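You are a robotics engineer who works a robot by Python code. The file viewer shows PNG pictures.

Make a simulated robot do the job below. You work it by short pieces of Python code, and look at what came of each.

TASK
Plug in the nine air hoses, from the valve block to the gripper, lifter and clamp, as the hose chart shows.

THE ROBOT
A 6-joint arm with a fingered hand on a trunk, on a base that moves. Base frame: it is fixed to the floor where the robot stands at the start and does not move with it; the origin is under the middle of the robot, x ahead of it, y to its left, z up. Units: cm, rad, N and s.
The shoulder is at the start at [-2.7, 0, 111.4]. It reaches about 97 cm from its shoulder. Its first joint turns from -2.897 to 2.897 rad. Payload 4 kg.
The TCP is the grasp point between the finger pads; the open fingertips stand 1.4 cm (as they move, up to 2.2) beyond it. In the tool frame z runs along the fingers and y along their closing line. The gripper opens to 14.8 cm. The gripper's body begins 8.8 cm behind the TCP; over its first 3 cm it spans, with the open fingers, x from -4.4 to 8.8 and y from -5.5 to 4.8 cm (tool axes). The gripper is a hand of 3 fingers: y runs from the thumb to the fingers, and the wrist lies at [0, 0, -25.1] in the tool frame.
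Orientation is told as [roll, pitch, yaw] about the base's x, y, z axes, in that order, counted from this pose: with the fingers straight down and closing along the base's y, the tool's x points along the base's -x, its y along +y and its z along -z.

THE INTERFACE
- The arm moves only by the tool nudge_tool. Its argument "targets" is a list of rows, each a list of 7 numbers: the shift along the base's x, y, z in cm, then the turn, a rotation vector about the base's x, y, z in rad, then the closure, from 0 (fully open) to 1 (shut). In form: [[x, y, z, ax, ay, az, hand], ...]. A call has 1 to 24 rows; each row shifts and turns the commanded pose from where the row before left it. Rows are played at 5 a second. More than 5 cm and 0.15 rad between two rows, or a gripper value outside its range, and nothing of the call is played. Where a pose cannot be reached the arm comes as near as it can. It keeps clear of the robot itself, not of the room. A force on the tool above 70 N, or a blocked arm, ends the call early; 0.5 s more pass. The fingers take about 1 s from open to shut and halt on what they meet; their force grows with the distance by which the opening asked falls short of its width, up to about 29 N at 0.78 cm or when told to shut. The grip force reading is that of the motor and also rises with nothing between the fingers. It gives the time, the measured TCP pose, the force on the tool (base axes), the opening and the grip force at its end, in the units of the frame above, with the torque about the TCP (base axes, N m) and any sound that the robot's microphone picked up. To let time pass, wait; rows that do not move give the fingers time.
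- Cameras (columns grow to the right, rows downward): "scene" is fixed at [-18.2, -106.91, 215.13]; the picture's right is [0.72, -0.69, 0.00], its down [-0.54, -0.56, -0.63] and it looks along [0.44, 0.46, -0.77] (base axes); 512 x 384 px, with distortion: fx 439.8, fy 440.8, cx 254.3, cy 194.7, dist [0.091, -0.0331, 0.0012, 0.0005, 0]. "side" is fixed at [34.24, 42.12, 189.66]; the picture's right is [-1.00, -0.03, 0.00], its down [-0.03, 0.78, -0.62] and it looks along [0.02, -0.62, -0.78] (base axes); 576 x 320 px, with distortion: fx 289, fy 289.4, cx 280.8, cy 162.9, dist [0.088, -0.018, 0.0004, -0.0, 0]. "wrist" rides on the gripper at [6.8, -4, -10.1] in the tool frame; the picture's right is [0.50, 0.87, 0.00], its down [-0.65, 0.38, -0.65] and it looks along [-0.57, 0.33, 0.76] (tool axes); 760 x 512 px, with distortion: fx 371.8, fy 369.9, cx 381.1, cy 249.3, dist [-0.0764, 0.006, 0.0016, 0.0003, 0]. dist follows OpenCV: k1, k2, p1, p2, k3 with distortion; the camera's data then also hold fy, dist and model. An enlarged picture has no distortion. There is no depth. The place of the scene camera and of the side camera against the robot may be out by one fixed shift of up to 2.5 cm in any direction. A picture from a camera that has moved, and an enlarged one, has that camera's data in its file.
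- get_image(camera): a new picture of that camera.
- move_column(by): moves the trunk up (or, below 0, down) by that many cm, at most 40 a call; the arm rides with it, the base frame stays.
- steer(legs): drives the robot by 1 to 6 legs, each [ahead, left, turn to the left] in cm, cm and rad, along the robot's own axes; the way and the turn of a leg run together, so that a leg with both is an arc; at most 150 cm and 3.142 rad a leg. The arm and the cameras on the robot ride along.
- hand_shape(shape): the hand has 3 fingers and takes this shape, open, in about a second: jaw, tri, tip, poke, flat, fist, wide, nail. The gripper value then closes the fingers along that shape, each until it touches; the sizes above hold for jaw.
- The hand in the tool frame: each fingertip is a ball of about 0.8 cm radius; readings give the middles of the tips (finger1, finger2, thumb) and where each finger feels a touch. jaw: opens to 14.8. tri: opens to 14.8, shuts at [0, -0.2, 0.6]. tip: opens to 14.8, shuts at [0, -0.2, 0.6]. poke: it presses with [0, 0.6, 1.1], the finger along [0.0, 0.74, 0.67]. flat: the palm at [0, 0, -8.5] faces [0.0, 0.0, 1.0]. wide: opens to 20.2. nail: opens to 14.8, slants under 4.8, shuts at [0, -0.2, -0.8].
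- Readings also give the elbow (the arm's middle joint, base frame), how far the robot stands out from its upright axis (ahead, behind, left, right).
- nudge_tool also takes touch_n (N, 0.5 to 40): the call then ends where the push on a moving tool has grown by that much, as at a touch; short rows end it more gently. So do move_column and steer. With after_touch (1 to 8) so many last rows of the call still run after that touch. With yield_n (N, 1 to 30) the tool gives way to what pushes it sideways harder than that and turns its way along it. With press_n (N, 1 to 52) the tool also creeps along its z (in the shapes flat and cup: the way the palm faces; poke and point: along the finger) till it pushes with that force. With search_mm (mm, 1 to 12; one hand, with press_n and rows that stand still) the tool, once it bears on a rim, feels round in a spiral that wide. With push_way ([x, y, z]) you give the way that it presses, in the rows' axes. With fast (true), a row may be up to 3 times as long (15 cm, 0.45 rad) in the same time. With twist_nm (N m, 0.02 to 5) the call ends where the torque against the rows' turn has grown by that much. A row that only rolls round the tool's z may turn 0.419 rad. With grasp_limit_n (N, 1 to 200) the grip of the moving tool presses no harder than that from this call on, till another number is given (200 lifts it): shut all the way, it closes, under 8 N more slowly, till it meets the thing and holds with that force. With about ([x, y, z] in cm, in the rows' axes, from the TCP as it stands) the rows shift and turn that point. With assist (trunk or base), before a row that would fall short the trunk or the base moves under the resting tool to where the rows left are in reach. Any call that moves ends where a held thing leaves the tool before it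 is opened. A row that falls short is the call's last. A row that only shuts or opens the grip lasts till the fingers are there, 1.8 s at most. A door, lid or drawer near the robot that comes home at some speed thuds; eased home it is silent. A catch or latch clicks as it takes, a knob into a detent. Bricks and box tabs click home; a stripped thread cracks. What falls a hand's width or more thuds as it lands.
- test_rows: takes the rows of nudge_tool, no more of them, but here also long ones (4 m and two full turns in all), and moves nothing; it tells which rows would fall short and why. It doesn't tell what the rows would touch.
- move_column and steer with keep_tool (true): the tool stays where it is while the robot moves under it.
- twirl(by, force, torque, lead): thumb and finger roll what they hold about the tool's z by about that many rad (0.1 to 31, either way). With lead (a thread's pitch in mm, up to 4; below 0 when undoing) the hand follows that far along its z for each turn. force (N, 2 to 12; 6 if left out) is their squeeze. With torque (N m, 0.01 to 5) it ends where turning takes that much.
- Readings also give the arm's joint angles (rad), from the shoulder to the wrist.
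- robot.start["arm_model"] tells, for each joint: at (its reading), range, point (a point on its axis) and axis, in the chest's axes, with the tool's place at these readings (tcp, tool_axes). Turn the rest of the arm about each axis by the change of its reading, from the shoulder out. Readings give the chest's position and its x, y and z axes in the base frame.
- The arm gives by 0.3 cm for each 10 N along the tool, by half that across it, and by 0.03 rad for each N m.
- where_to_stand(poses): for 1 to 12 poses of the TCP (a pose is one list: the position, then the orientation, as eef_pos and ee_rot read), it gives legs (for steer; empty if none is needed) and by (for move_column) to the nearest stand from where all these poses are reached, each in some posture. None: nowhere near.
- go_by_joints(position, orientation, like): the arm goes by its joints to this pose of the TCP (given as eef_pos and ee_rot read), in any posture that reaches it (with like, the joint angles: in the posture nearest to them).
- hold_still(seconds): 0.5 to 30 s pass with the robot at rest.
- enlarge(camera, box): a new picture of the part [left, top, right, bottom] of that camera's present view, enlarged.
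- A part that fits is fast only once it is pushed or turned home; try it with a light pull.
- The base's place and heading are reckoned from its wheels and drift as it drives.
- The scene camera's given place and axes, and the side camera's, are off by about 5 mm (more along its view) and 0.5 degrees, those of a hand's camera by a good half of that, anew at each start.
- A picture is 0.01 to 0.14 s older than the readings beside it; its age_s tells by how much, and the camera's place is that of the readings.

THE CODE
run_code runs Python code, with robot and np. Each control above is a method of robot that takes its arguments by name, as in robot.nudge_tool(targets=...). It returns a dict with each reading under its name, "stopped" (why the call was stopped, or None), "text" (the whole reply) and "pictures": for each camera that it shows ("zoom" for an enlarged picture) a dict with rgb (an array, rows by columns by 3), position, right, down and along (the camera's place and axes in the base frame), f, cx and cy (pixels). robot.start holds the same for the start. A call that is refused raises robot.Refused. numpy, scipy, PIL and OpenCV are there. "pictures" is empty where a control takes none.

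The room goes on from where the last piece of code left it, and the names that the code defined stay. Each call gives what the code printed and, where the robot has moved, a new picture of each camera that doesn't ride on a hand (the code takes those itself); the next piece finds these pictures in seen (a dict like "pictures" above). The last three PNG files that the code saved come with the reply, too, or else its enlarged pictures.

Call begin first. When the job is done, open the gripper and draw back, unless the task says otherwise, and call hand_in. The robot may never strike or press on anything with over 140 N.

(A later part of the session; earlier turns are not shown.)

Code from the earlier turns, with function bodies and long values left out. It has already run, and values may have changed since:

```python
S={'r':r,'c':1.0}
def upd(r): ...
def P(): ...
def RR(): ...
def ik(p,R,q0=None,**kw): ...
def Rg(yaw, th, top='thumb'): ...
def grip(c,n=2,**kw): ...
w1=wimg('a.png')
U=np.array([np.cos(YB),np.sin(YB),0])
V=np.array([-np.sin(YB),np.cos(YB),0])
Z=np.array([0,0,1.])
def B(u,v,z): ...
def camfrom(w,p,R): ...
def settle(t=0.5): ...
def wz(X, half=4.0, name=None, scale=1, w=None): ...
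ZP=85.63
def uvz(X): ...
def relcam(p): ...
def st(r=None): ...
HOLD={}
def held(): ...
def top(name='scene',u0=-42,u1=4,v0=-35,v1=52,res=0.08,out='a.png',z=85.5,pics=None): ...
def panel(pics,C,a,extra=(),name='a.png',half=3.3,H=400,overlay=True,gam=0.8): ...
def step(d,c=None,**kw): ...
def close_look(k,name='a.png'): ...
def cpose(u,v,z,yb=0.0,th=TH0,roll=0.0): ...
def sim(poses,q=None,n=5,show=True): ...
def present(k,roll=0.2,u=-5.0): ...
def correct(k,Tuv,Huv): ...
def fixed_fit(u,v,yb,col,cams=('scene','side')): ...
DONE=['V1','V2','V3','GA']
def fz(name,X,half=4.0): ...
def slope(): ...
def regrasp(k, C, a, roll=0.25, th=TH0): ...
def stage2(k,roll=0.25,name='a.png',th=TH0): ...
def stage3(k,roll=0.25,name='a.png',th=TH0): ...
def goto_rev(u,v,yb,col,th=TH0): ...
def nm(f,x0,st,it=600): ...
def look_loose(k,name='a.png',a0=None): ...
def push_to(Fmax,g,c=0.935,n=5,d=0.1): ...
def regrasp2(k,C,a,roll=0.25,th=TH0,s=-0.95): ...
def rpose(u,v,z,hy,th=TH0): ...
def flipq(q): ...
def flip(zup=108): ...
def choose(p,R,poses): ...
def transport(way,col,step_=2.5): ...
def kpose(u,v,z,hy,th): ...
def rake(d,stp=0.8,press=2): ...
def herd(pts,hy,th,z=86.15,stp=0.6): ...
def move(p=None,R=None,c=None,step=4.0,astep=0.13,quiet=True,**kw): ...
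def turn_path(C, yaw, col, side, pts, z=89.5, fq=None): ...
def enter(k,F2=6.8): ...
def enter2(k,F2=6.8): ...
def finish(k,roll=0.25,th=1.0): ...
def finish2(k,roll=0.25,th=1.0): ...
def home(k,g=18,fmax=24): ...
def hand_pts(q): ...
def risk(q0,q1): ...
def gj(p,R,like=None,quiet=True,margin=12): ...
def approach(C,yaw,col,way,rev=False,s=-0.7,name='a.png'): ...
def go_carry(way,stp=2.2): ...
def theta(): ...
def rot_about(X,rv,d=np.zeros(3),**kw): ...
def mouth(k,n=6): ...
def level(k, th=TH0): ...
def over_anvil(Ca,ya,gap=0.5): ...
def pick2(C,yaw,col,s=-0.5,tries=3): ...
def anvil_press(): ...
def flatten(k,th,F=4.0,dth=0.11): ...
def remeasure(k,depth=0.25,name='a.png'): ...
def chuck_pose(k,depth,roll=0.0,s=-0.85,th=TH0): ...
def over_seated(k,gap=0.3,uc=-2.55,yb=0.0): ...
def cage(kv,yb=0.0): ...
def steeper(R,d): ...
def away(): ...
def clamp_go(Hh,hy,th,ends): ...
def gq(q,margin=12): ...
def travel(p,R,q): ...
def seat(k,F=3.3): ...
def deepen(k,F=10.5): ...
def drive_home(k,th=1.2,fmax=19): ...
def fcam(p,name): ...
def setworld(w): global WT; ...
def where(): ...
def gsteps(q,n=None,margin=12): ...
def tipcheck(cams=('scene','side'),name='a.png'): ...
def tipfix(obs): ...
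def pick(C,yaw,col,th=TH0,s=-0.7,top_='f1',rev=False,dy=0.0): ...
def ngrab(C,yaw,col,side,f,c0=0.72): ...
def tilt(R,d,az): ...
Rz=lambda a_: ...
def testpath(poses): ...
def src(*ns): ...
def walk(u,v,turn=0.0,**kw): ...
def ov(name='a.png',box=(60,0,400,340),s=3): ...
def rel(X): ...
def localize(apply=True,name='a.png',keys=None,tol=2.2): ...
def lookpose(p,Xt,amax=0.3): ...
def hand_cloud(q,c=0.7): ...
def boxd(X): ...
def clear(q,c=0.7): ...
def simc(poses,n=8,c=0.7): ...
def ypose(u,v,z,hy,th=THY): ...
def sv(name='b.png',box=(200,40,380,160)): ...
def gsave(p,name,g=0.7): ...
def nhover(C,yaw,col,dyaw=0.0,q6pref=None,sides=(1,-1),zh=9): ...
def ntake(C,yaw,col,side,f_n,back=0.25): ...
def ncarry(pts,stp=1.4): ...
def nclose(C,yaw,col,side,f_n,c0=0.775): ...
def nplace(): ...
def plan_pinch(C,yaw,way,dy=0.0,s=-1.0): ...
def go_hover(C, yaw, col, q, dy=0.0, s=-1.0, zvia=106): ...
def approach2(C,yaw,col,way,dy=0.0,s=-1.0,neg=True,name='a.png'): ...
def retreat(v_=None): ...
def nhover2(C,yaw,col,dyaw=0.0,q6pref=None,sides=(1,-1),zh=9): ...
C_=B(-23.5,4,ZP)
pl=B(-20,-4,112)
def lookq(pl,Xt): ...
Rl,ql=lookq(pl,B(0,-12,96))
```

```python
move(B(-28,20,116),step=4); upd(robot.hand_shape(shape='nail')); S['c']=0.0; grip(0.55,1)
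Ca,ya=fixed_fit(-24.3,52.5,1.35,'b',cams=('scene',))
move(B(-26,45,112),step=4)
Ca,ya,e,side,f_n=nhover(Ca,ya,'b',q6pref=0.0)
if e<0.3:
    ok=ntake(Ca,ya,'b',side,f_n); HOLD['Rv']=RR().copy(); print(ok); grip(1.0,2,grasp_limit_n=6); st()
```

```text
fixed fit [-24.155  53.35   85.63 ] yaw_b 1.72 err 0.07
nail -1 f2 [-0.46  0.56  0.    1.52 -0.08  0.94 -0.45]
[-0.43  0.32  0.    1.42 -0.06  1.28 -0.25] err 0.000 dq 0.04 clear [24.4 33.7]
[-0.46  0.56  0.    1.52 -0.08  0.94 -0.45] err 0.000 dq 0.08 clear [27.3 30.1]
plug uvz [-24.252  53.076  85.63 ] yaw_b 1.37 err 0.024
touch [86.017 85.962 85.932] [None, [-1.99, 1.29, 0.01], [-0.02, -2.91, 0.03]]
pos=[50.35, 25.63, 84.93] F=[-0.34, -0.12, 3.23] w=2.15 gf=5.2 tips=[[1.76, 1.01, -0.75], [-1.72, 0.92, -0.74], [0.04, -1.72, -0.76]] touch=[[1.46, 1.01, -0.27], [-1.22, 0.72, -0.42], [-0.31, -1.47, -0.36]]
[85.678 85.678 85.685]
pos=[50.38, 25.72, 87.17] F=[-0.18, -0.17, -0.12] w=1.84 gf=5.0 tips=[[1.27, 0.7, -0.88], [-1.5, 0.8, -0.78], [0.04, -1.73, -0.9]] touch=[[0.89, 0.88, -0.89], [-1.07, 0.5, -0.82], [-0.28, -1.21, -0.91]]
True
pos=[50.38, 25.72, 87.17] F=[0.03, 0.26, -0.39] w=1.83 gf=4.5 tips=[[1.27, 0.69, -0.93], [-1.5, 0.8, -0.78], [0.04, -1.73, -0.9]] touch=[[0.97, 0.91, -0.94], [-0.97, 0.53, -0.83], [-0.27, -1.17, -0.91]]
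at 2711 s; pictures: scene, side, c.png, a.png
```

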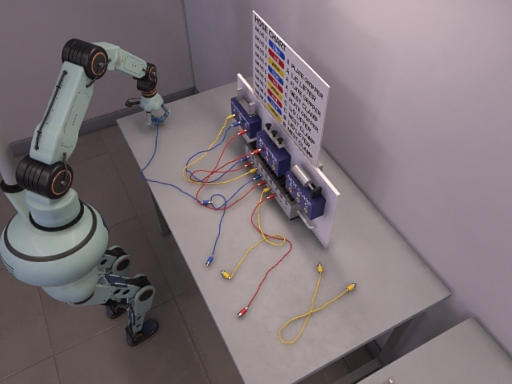

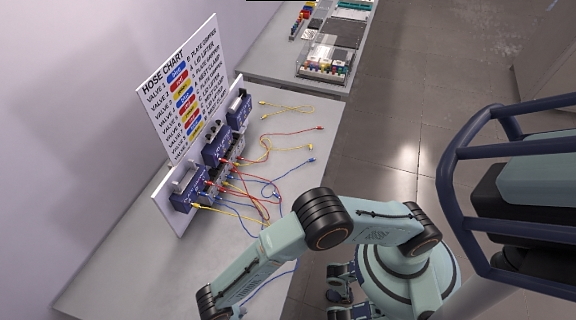

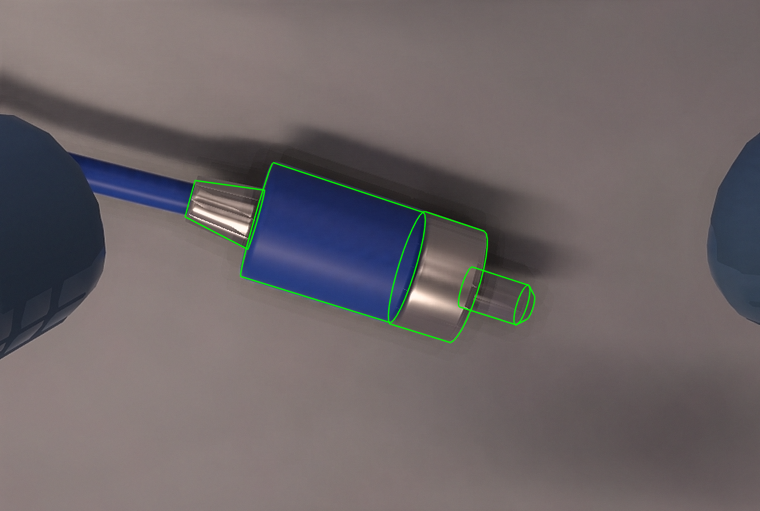

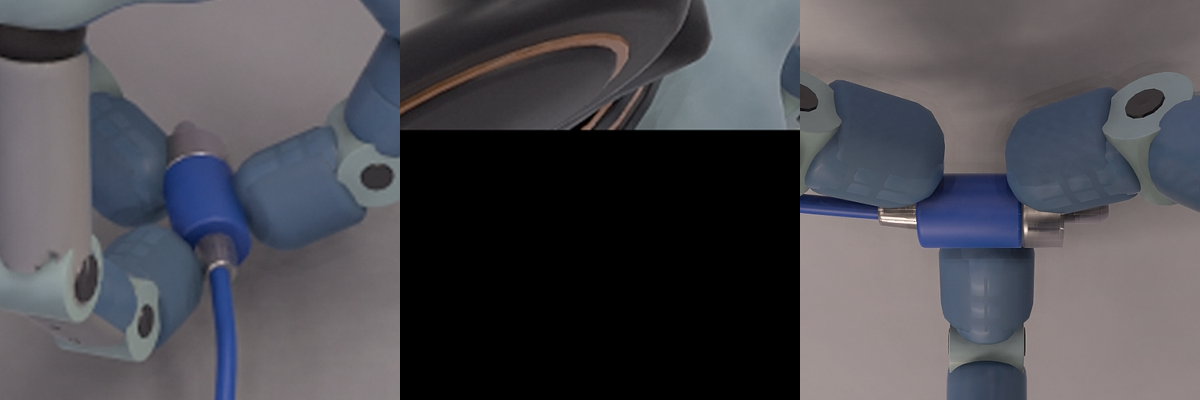

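```python
ok=ncarry([(-32,58,92,0.2),(-34,60,104,0.3),(-34,60,112,0.3),(-34,60,118,0.3)],stp=1.0); settle(); ov('b.png',(110,60,290,260))
```

```text
[-0.61  0.56  0.    1.65 -0.12  0.81 -0.11] err 0.000 dq 0.03 clear [30.8 30.6]
[-0.68  0.41  0.    1.54 -0.1   1.08 -0.17] err 0.000 dq 0.06 clear [38.6 38.9]
[-0.7   0.35  0.    1.4  -0.1   1.28 -0.18] err 0.000 dq 0.04 clear [40.8 44.1]
[-0.71  0.33  0.    1.25 -0.1   1.45 -0.19] err 0.000 dq 0.03 clear [42.  47.5]
[-0.8  0.4 -0.1] 4.0 1.81 | [-0.1  0.3 -0.7] 4.1 1.81 | [ 0.3 -0.  -0.7] 4.3 1.81 | [ 0.2 -0.  -0.4] 4.1 1.81 |
at 2723 s; pictures: scene, side, b.png
```

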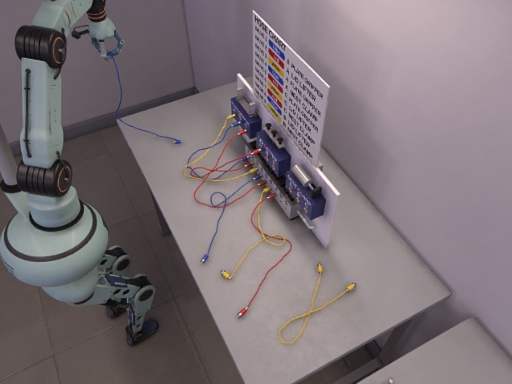

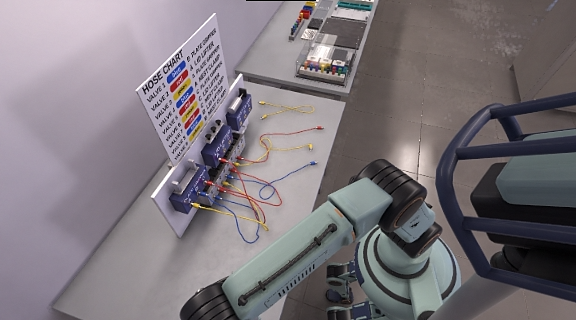

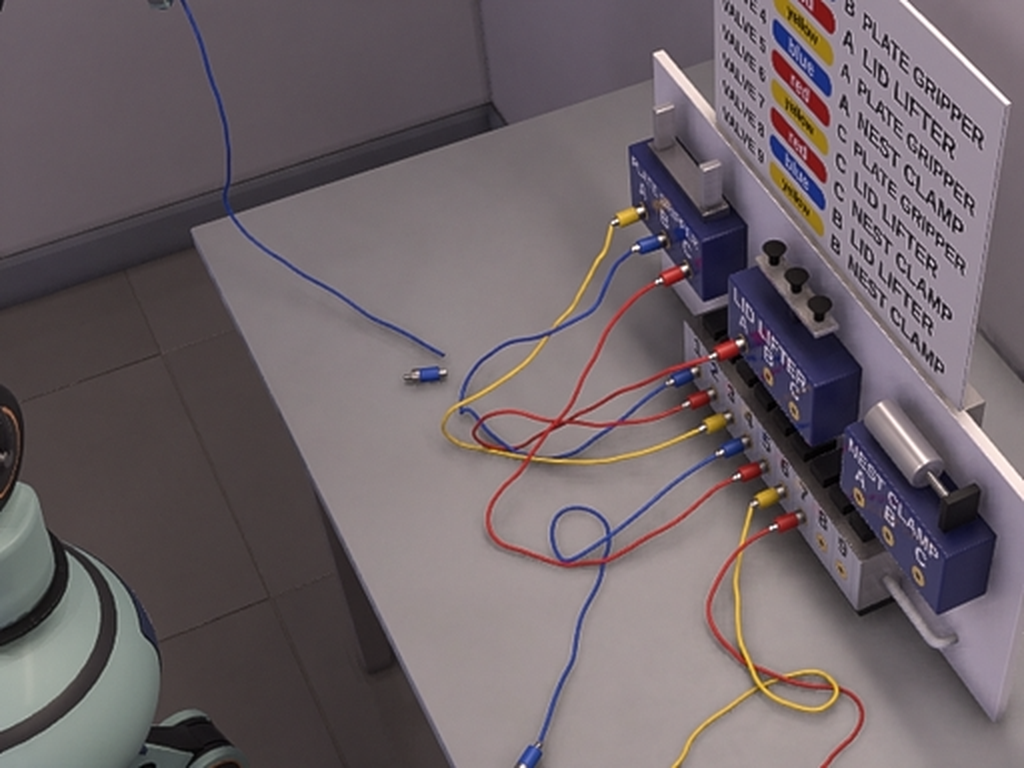

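```python
r=upd(robot.hold_still(seconds=1.0)); print(r.get('heard'))
C_=B(-20,34,ZP); panel([fz('scene',C_,10)],C_,U,name='a.png',half=9,H=700,overlay=False)
```

```text
None
at 2725 s; pictures: scene, side, a.png
```

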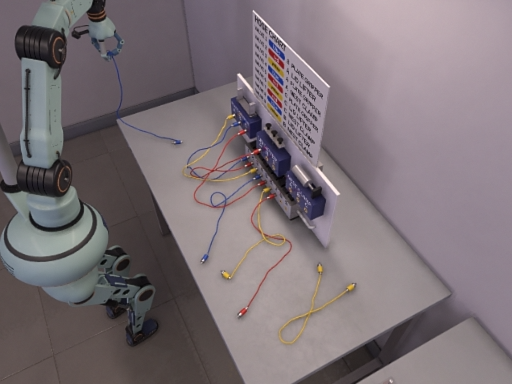

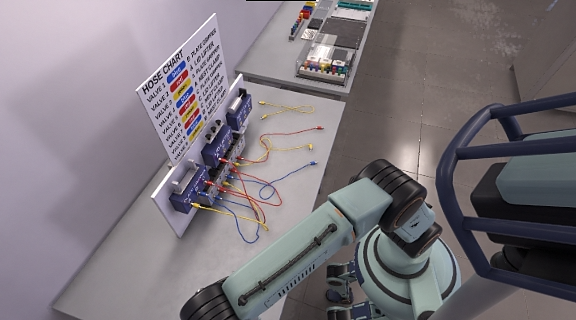

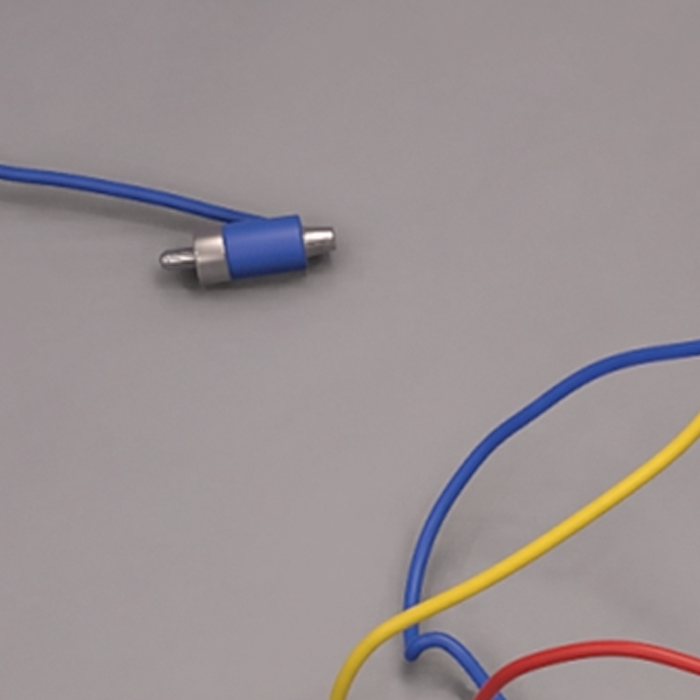

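```python
ok=ncarry([(-35,54,128,0.2),(-35,42,137,0.0),(-35,32,139,-0.3)],stp=1.0); settle(); ov('b.png',(80,0,290,260))
```

```text
[-0.67  0.2   0.    1.16 -0.09  1.67 -0.14] err 0.000 dq 0.05 clear [42.5 45.9]
[-0.48  0.02  0.    1.11 -0.07  1.88 -0.15] err 0.000 dq 0.05 clear [38.8 41. ]
[-0.22 -0.11  0.    1.2  -0.04  1.91 -0.1 ] err 0.000 dq 0.06 clear [35.5 38.4]
[ 0.6 -0.3 -0.3] 3.6 1.81 | [ 0.5 -0.9 -0.2] 3.6 1.81 | [-0.4 -0.1 -0.6] 4.3 1.81 |
at 2736 s; pictures: scene, side, b.png
```

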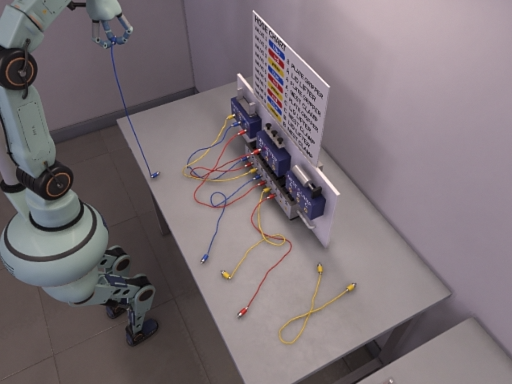

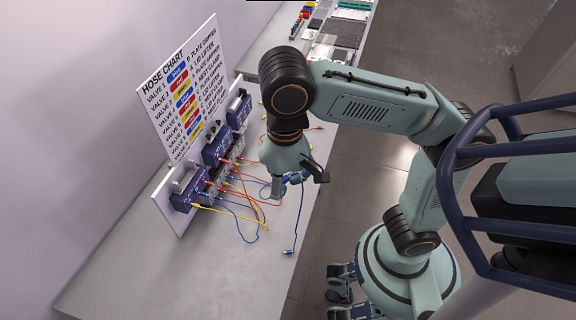

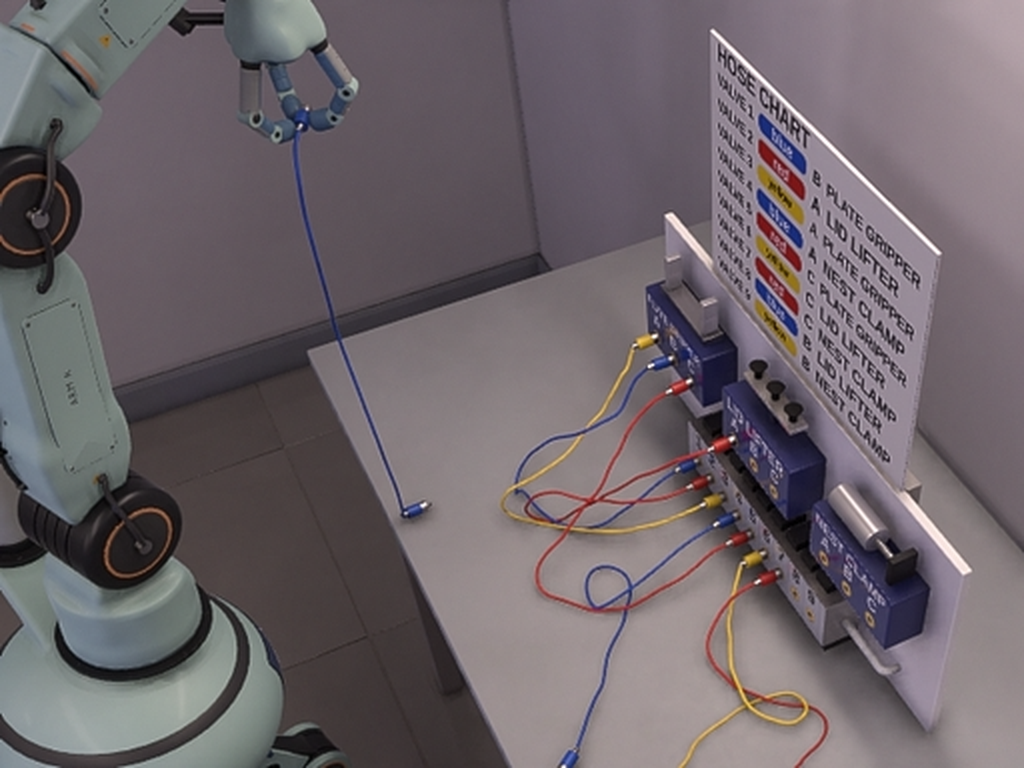

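```python
ok=ncarry([(-32,18,134,-1.0),(-30,2,122,-1.8),(-27,-6,108,-2.1)],stp=1.1); settle(); ov('b.png',(110,100,290,300)); sv('a.png',(200,130,380,290))
```

```text
[ 0.28 -0.17  0.    1.42  0.04  1.75  0.13] err 0.000 dq 0.10 clear [32.1 33. ]
[ 0.7  -0.05  0.    1.66  0.09  1.42  0.49] err 0.000 dq 0.10 clear [27.5 29.7]
[0.8  0.21 0.   1.75 0.11 1.09 0.65] err 0.000 dq 0.07 clear [20.5 26.5]
[ 0.1  0.8 -0.4] 4.2 1.81 | [ 0.2 -0.7  0. ] 4.6 1.81 | [-0.1  0.1 -0.5] 4.0 1.81 |
at 2749 s; pictures: scene, side, b.png, a.png
```

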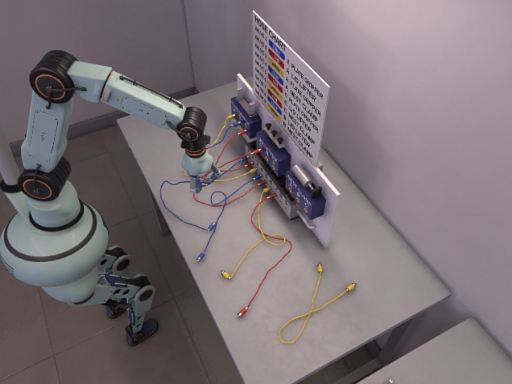

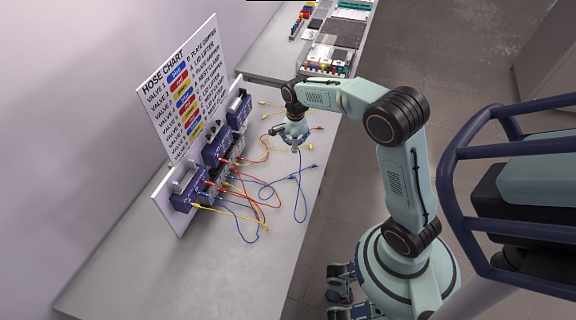

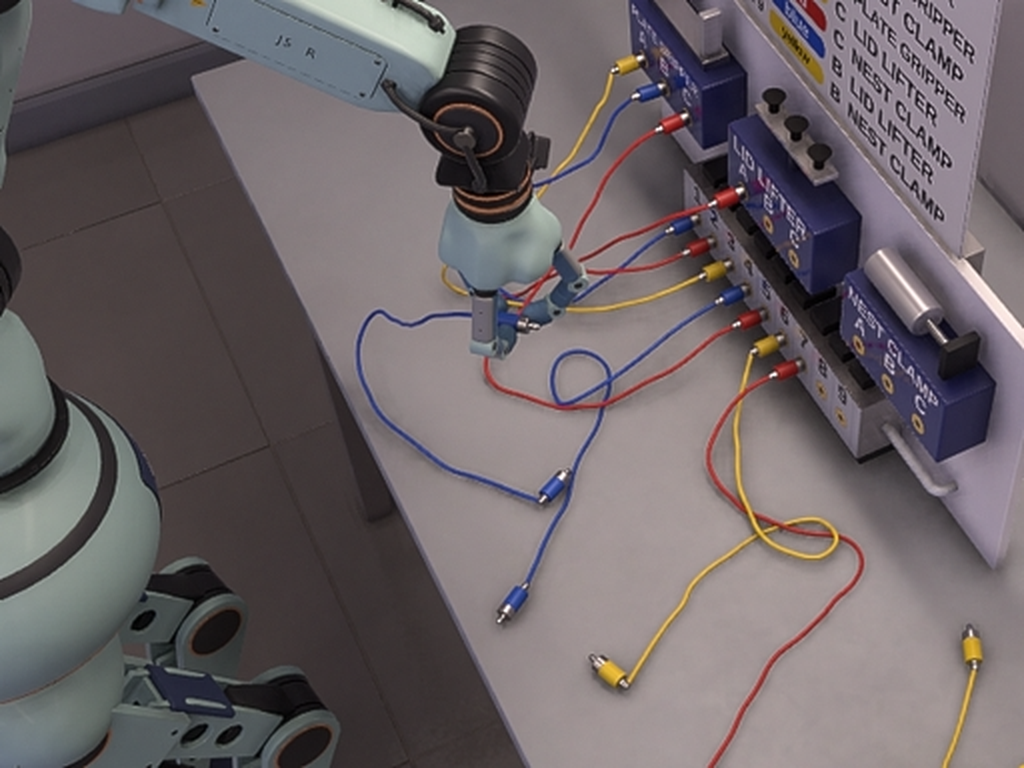

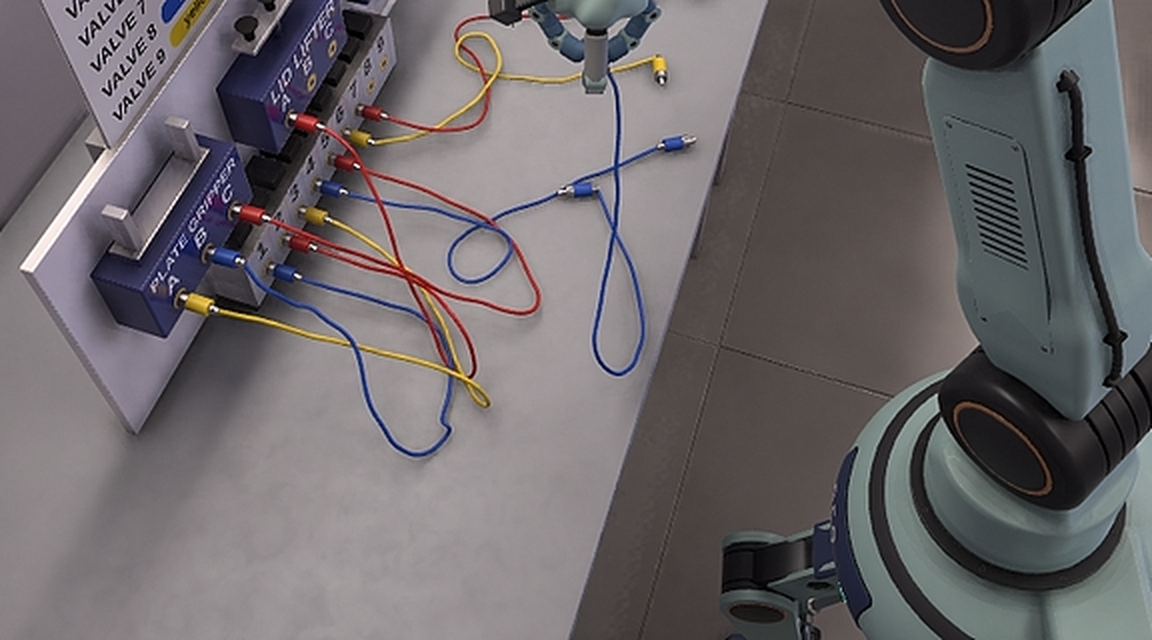

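```python
ok=ncarry([(-22,-8,97,-2.1),(-18.5,-11.5,88.5,-2.1)],stp=1.1); settle(); sv('a.png',(225,130,335,240))
C_,a_=held(); print(np.arctan2(a_@V,a_@U)); panel([fz('scene',C_,10),relcam(wz(C_,8))],C_,a_,name='b.png',half=8,H=550,overlay=False)
```

```text
[0.76 0.47 0.   1.68 0.12 0.89 0.67] err 0.000 dq 0.05 clear [14.6 18.7]
[0.77 0.7  0.   1.52 0.13 0.82 0.65] err 0.000 dq 0.05 clear [11.1 13.1]
[1.3 0.3 0.4] 4.1 1.81 | [-0.6  0.2  0. ] 4.2 1.81 | 
-0.7306212512446197
at 2755 s; pictures: scene, side, a.png, b.png
```

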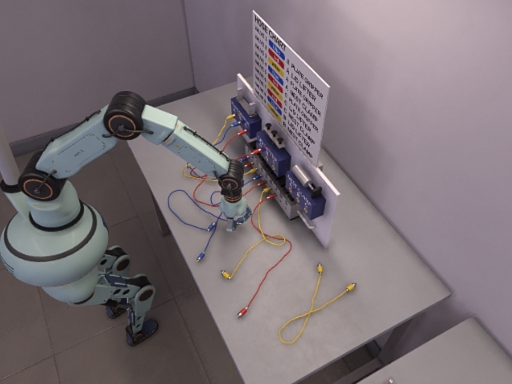

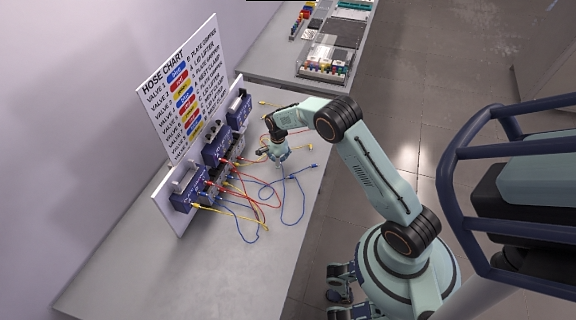

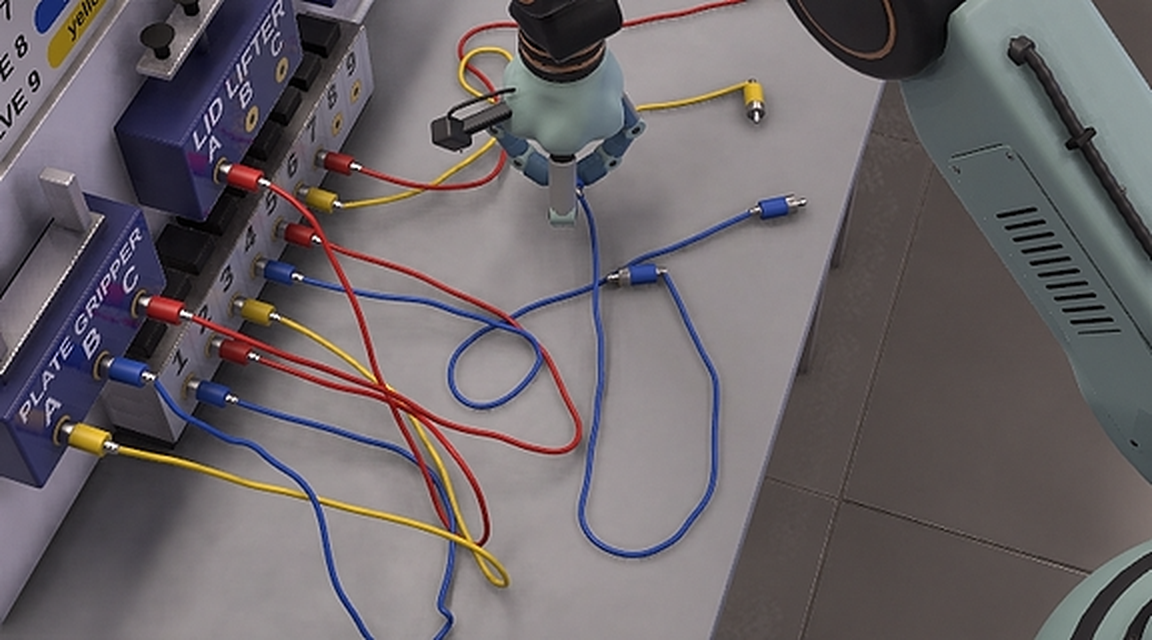

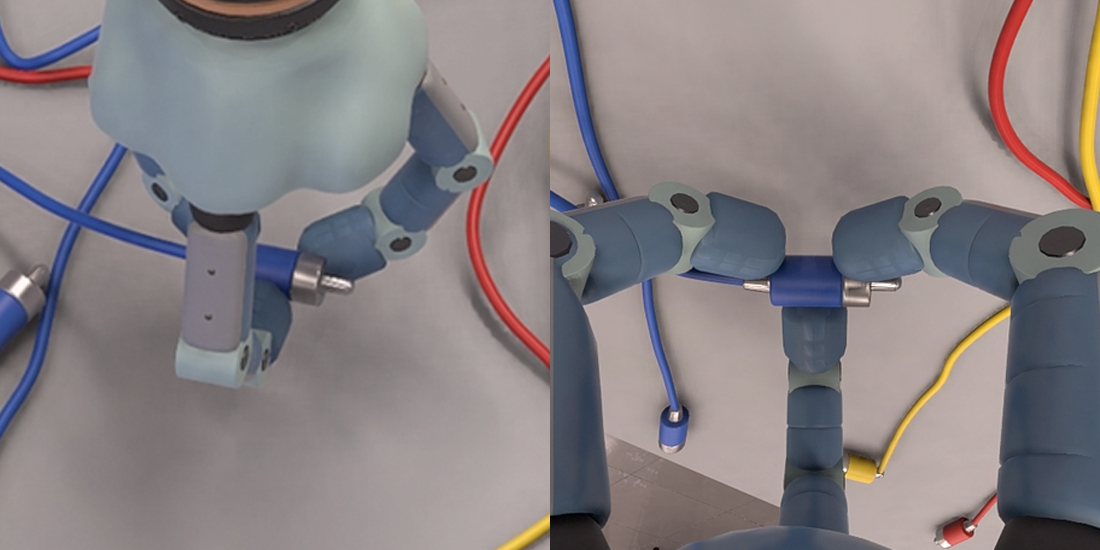

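```python
Cn,yn=nplace(); move(P()+Z*8-U*3,step=3); settle()
upd(robot.hand_shape(shape='tip')); S['c']=0.0; grip(0.6,1)
move(B(-30,20,114),step=4); settle(); top('scene',-40,4,-35,20,0.055,'b.png')
```

```text
down 0.13999999999998636
at 2771 s; pictures: scene, side, b.png
```

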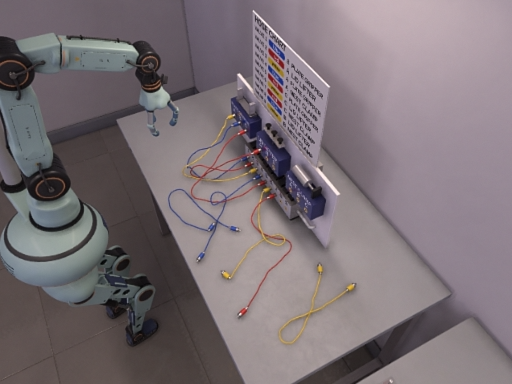

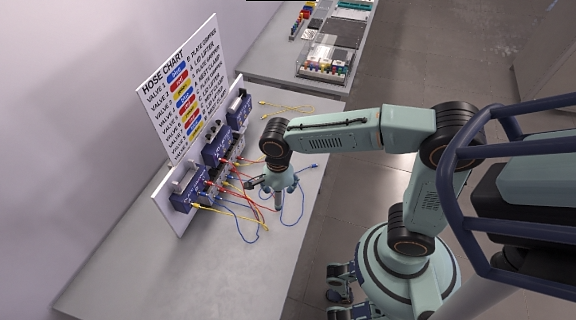

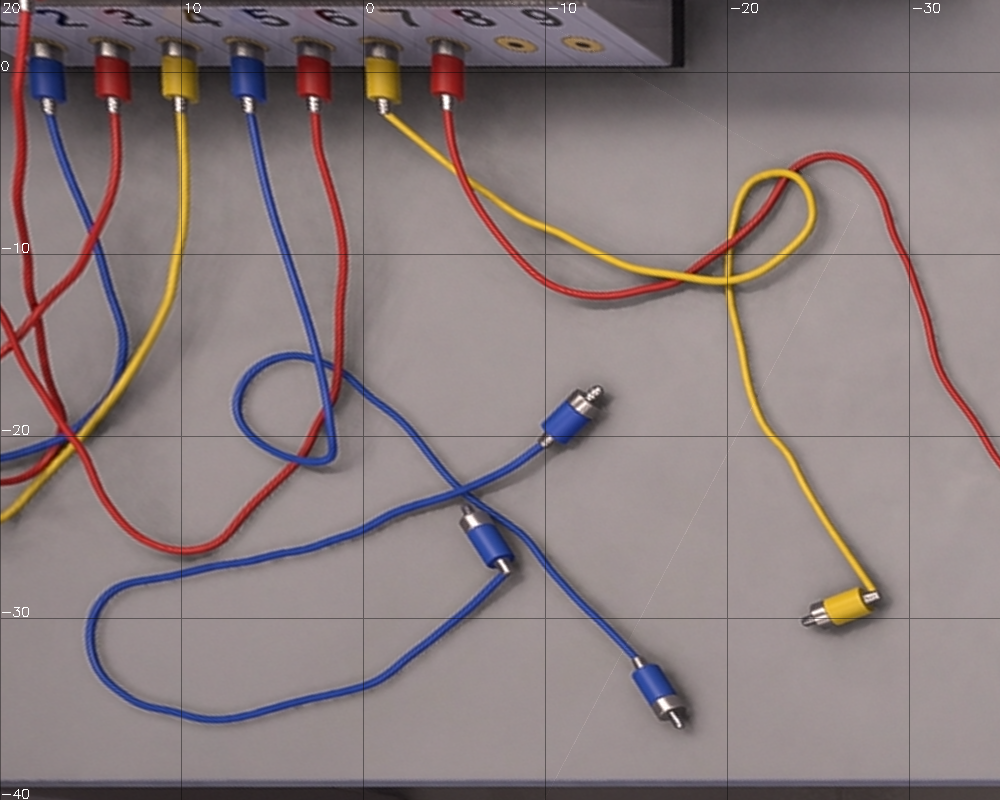

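```python
Cn,yn=fixed_fit(-18.8,-11.5,-0.75,'b',cams=('scene',))
wayN=[(-13,-10,90,-0.5,0),(-4,-7.2,92,-0.15,0),(-6,-10.8,90,0,0.2),(-2,-10.8,89.1,0,0.22)]
Cn,yn=approach2(Cn,yn,'b',wayN)
sim([cpose(*a_[:4],roll=a_[4]) for a_ in wayN])
```

```text
fixed fit [-18.898 -11.541  85.63 ] yaw_b -0.80 err 0.04
[ 0.6    0.675  0.     2.234 -2.711  0.823 -2.062] [ 0.597  0.725  0.     1.625 -2.862  0.087 -2.374] err 0.544 sc 1.02 min|q5| 0.09
[ 0.6    0.675  0.     2.234  0.43  -0.823  1.079] [ 0.847  0.839  0.     1.611 -1.225 -0.721  2.058] err 0.000 sc 0.69 min|q5| 0.55
plug uvz [-19.087 -11.629  85.63 ] yaw_b -0.80 err 0.057
[ 0.569  0.515  0.     2.349  0.49  -0.785  1.04 ]
[ 0.673  0.589  0.     2.157  0.018 -0.673  1.15 ] 0.000
[ 0.701  0.646  0.     1.892 -0.604 -0.547  1.481] 0.000
[ 0.887  0.767  0.     1.756 -1.184 -0.761  1.948] 0.000
[ 0.847  0.839  0.     1.611 -1.225 -0.721  2.058] 0.000
at 2776 s; pictures: scene, side, a.png
```

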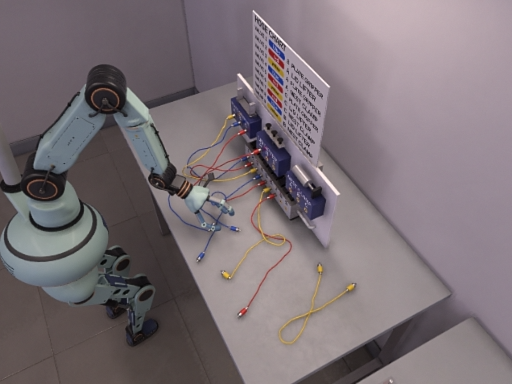

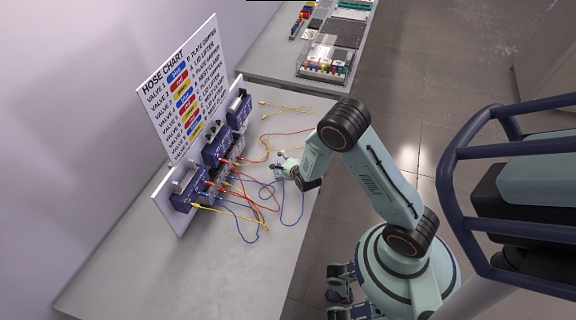

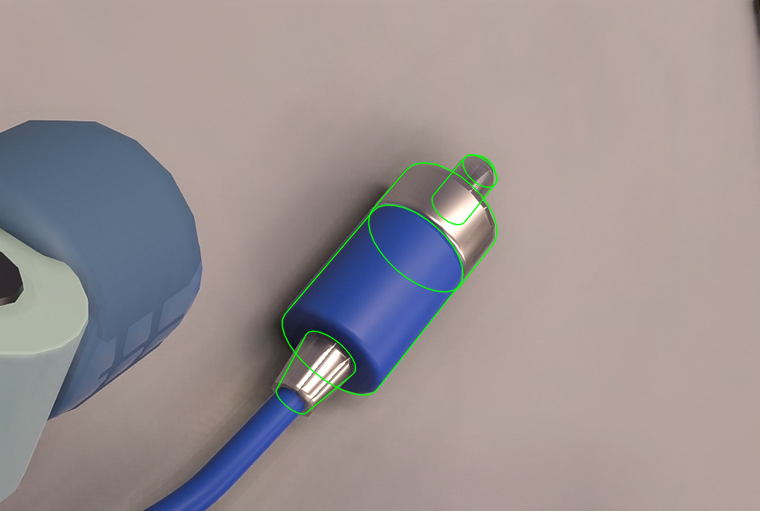

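```python
ok=pick2(Cn,yn,'b',s=-1.0); print(ok)
if ok: ok=go_carry([(-14,-10.5,90,-0.55,0),(-9,-8.5,92,-0.3,0),(-6,-7.5,92.5,-0.15,0)],stp=1.5)
if ok:
    ok=cage('V7',-0.1); print(ok)
```

```text
plug uvz [-19.087 -11.739  85.63 ] yaw_b -0.81 err 0.064
touch at tips z [88.532 85.887 85.871] [None, None, [-0.45, -2.32, 1.51]]
pos=[37.89, -37.12, 86.78] F=[0.91, 0.61, 3.31] w=1.63 gf=4.2 tips=[[0.97, 0.6, 0.43], [-1.25, 0.87, 0.58], [0.02, -1.48, 0.48]] touch=[None, [-1.19, 0.41, 0.6], [-0.43, -1.15, 1.02]]
[87.469 85.914 85.916]
pos=[37.86, -37.01, 88.72] F=[-0.2, -0.05, 0.32] w=1.54 gf=2.9 tips=[[1.13, 0.6, 0.36], [-1.4, 0.84, 0.58], [0.09, -1.47, 0.57]] touch=[None, [-1.08, 0.2, 0.63], [-0.38, -0.98, 0.61]]
slope 9
True
[-0.6  0.   0. ] 3.3 16 | [-0.2  0.9  0.1] 3.0 8 | [ 0.6 -0.  -0.2] 2.7 10 | 
hand [-0.206 -0.152  1.397] [0.536 0.326 0.779] yaw_b -0.115 pitch 0.067 err [0.02, 0.075, 0.055] tip-port None
off [ 0.38  0.09 -0.25] dyaw 0.01 slope 15
 d [-0.236  0.215 -0.89 ] F [0.1 0.1 3.4] gf 3.0 w 1.5 TTT  
[90.179 90.2  ] 1
 d [-0.255  0.095 -1.05 ] F [-1.4  0.5  4.2] gf 0.1 w 1.48 TTT  
   side tips z [90.17 89.83] slope -2
 d [-0.228  0.072 -1.06 ] F [-3.2  0.5  7.5] gf 0.0 w 1.46 TTT  
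   side tips z [89.98 89.85] slope 1
 d [-0.1    0.024 -1.01 ] F [-0.2  0.3  1.4] gf 5.8 w 1.26 TTT  
-1
pos=[50.26, -36.55, 95.14] F=[-0.09, -0.26, -0.3] w=1.32 gf=5.2 tips=[[0.96, 0.65, 0.53], [-1.22, 0.78, 0.59], [-0.05, -1.51, 0.57]] touch=[[0.64, 0.33, 1.12], [-0.92, 0.42, 0.57], [-0.28, -1.01, 0.58]]
-7
hand [0.116 0.046 1.362] [0.61  0.324 0.723] yaw_b -0.066 pitch 0.150 err [0.019, 0.037, 0.116] tip-port None
True
at 2807 s; pictures: scene, side, a.png, b.png, c.png
```

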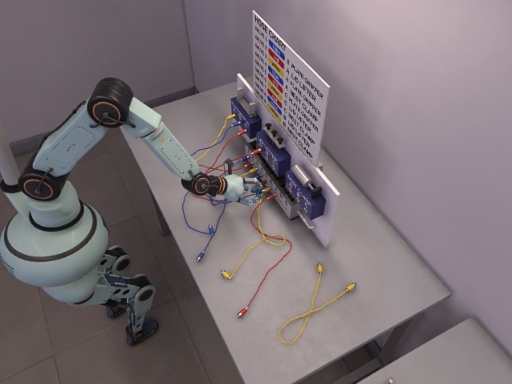

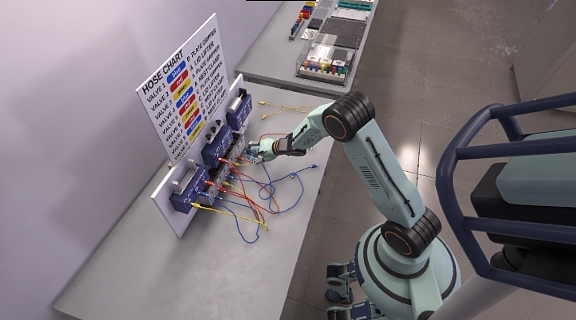

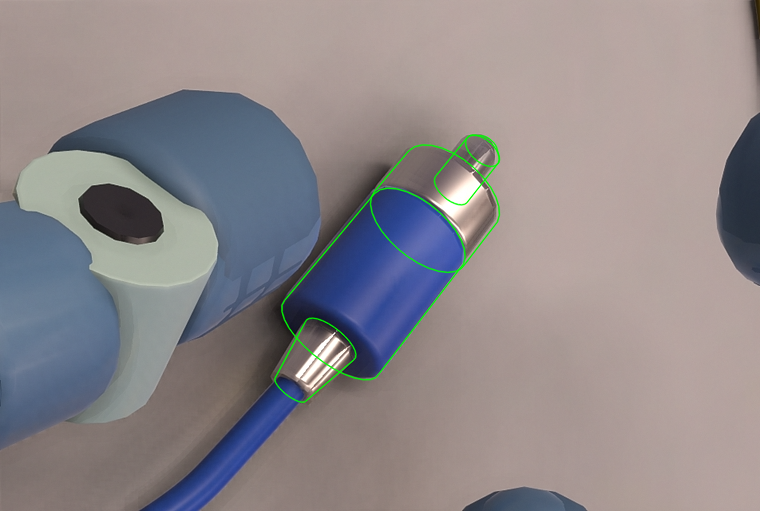

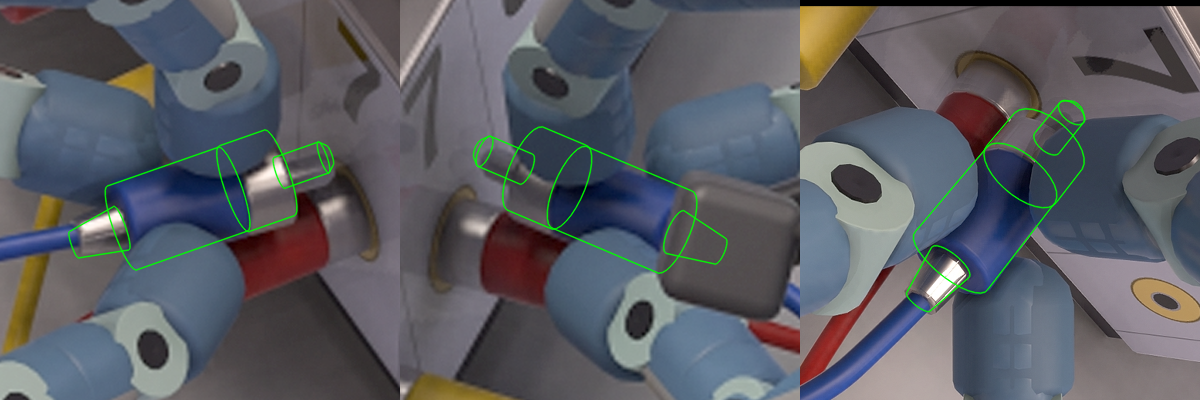

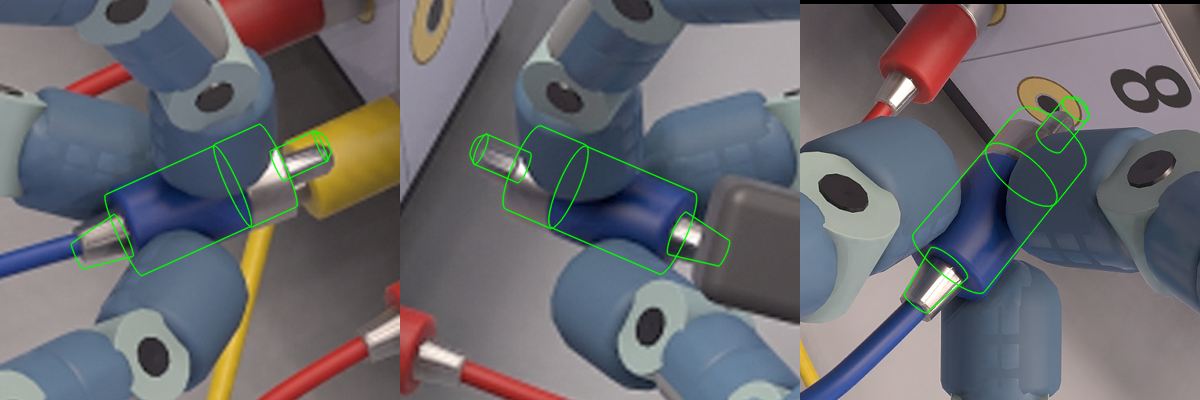

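```python
ok=go_carry([(-7,-10.8,92.5,0,0.15)],stp=1.2)
if ok: present('V8',roll=0.22,u=-5.5)
```

```text
[-0.3  0.1  0.6] 5.5 4 | 
hand [ 0.022 -0.121  1.207] [0.54  0.264 0.799] yaw_b 0.033 pitch 0.041 err [0.048, 0.102, 0.046] tip-port [-3.327  0.096  0.134]
pos=[53.18, -41.74, 90.17] F=[-0.25, 0.19, -0.01] w=1.49 gf=5.7 tips=[[0.89, 0.48, 0.42], [-1.2, 0.82, 0.51], [-0.05, -1.51, 0.57]] touch=[[0.5, 0.16, 0.81], [-0.94, 0.22, 0.52], [-0.31, -0.97, 0.56]]
[ 0.845  0.81   0.     1.641 -1.241 -0.675  2.093]
hand [ 0.011 -0.083  1.198] [0.559 0.282 0.78 ] yaw_b -0.011 pitch 0.033 err [0.028, 0.06, 0.037] tip-port [-0.496 -0.359  0.393]
at 2812 s; pictures: scene, side, b.png, a.png
```

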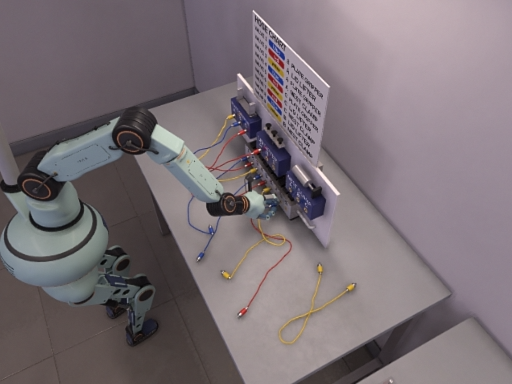

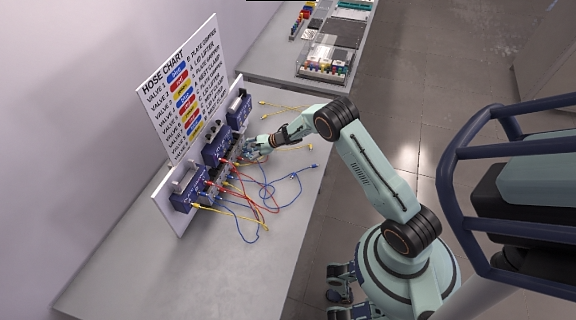

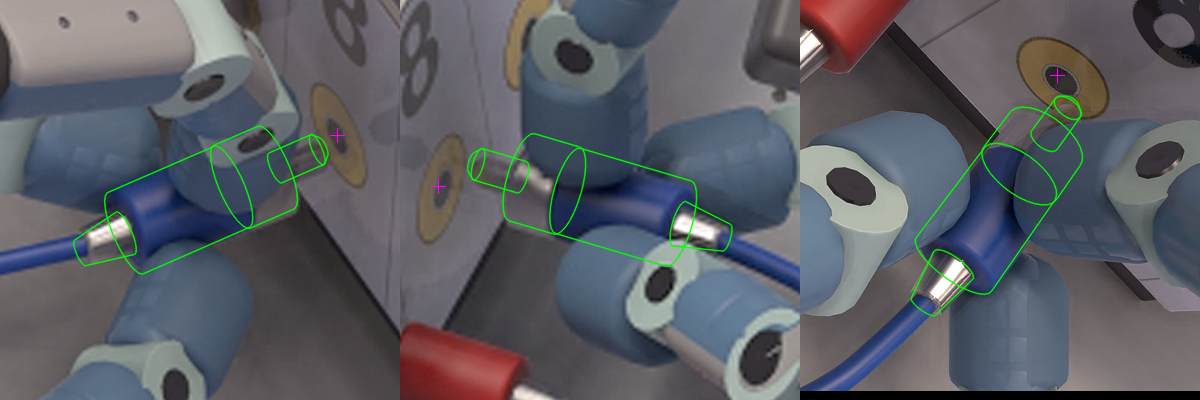

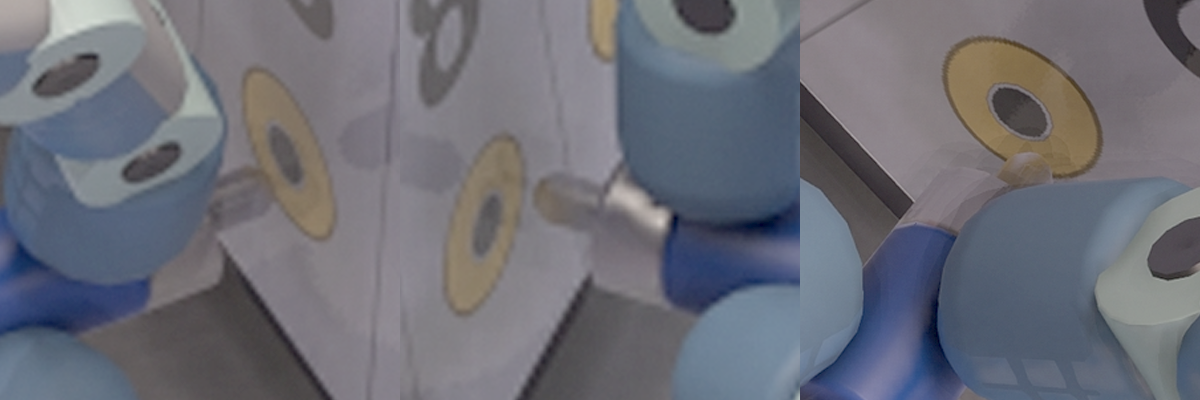

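```python
d=correct('V8',[(275,183),(534,193)],[(286,154),(486,225)]); d=seat('V8',2.2); print(d, theta())
```

```text
tip-hole [-0.368 -0.398  0.193] [0.05, 0.05] [0.05, 0.05] hole-port [-0.029  0.009 -0.035] fit [-0.496 -0.359  0.393]
 d [ 0.592 -0.001 -0.14 ] F [-3.5  0.5  0.7] gf 7.6 w 1.28 TTT  
[array([-2.734, -0.106,  0.606]), array([-3.131, -0.703, -0.184]), array([-3.14 ,  0.769,  0.071])] -14
hand [-0.11   0.139  1.249] [0.355 0.251 0.901] yaw_b -0.035 pitch -0.208 err [0.052, 0.059, 0.086] tip-port [-0.003 -0.099 -0.601]
[-0.003 -0.099 -0.601] 0.9369691657531596
at 2818 s; pictures: scene, side, b.png, a.png
```

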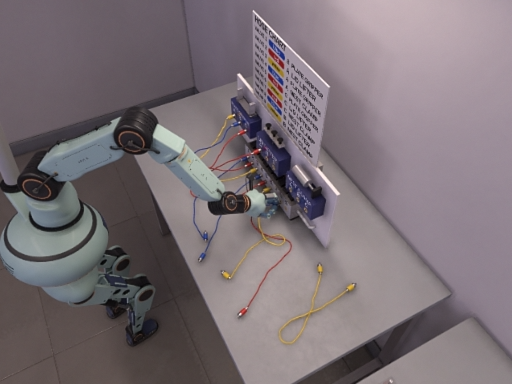

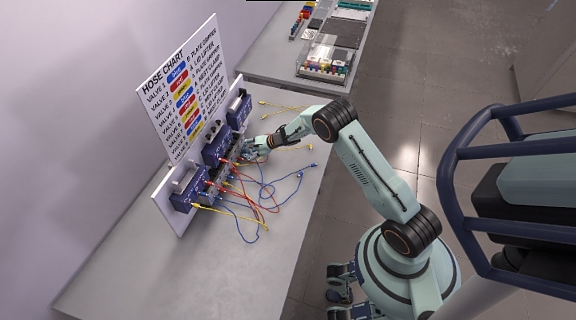

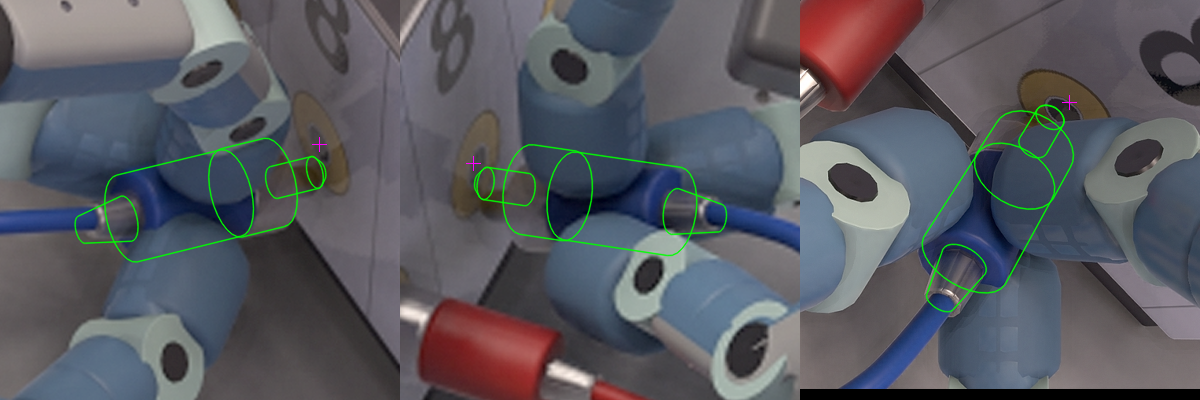

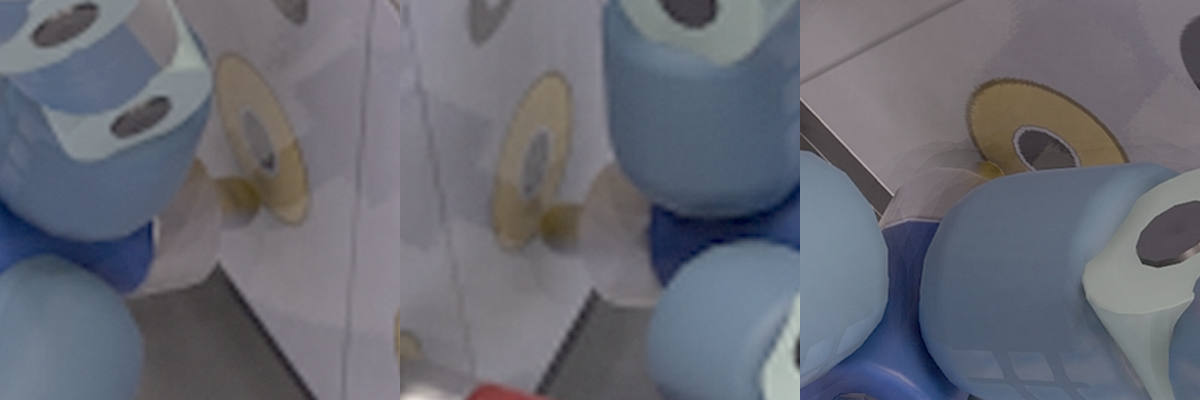

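```python
r=step(-U*0.3); r=step(-U*0.4); settle(); st(); close_look('V8'); print(slope())
```

```text
pos=[53.41, -41.31, 89.72] F=[-0.2, 0.16, -0.3] w=1.27 gf=5.2 tips=[[0.86, 0.42, 0.3], [-1.1, 0.72, 0.56], [-0.02, -1.29, 0.58]] touch=[[0.24, 0.15, 0.54], [-0.98, 0.51, 0.49], [-0.21, -0.8, 0.55]]
hand [-0.158  0.131  1.252] [0.365 0.263 0.893] yaw_b -0.044 pitch -0.191 err [0.04, 0.049, 0.055] tip-port [-0.423 -0.208 -0.693]
-9
at 2821 s; pictures: scene, side, b.png, a.png
```

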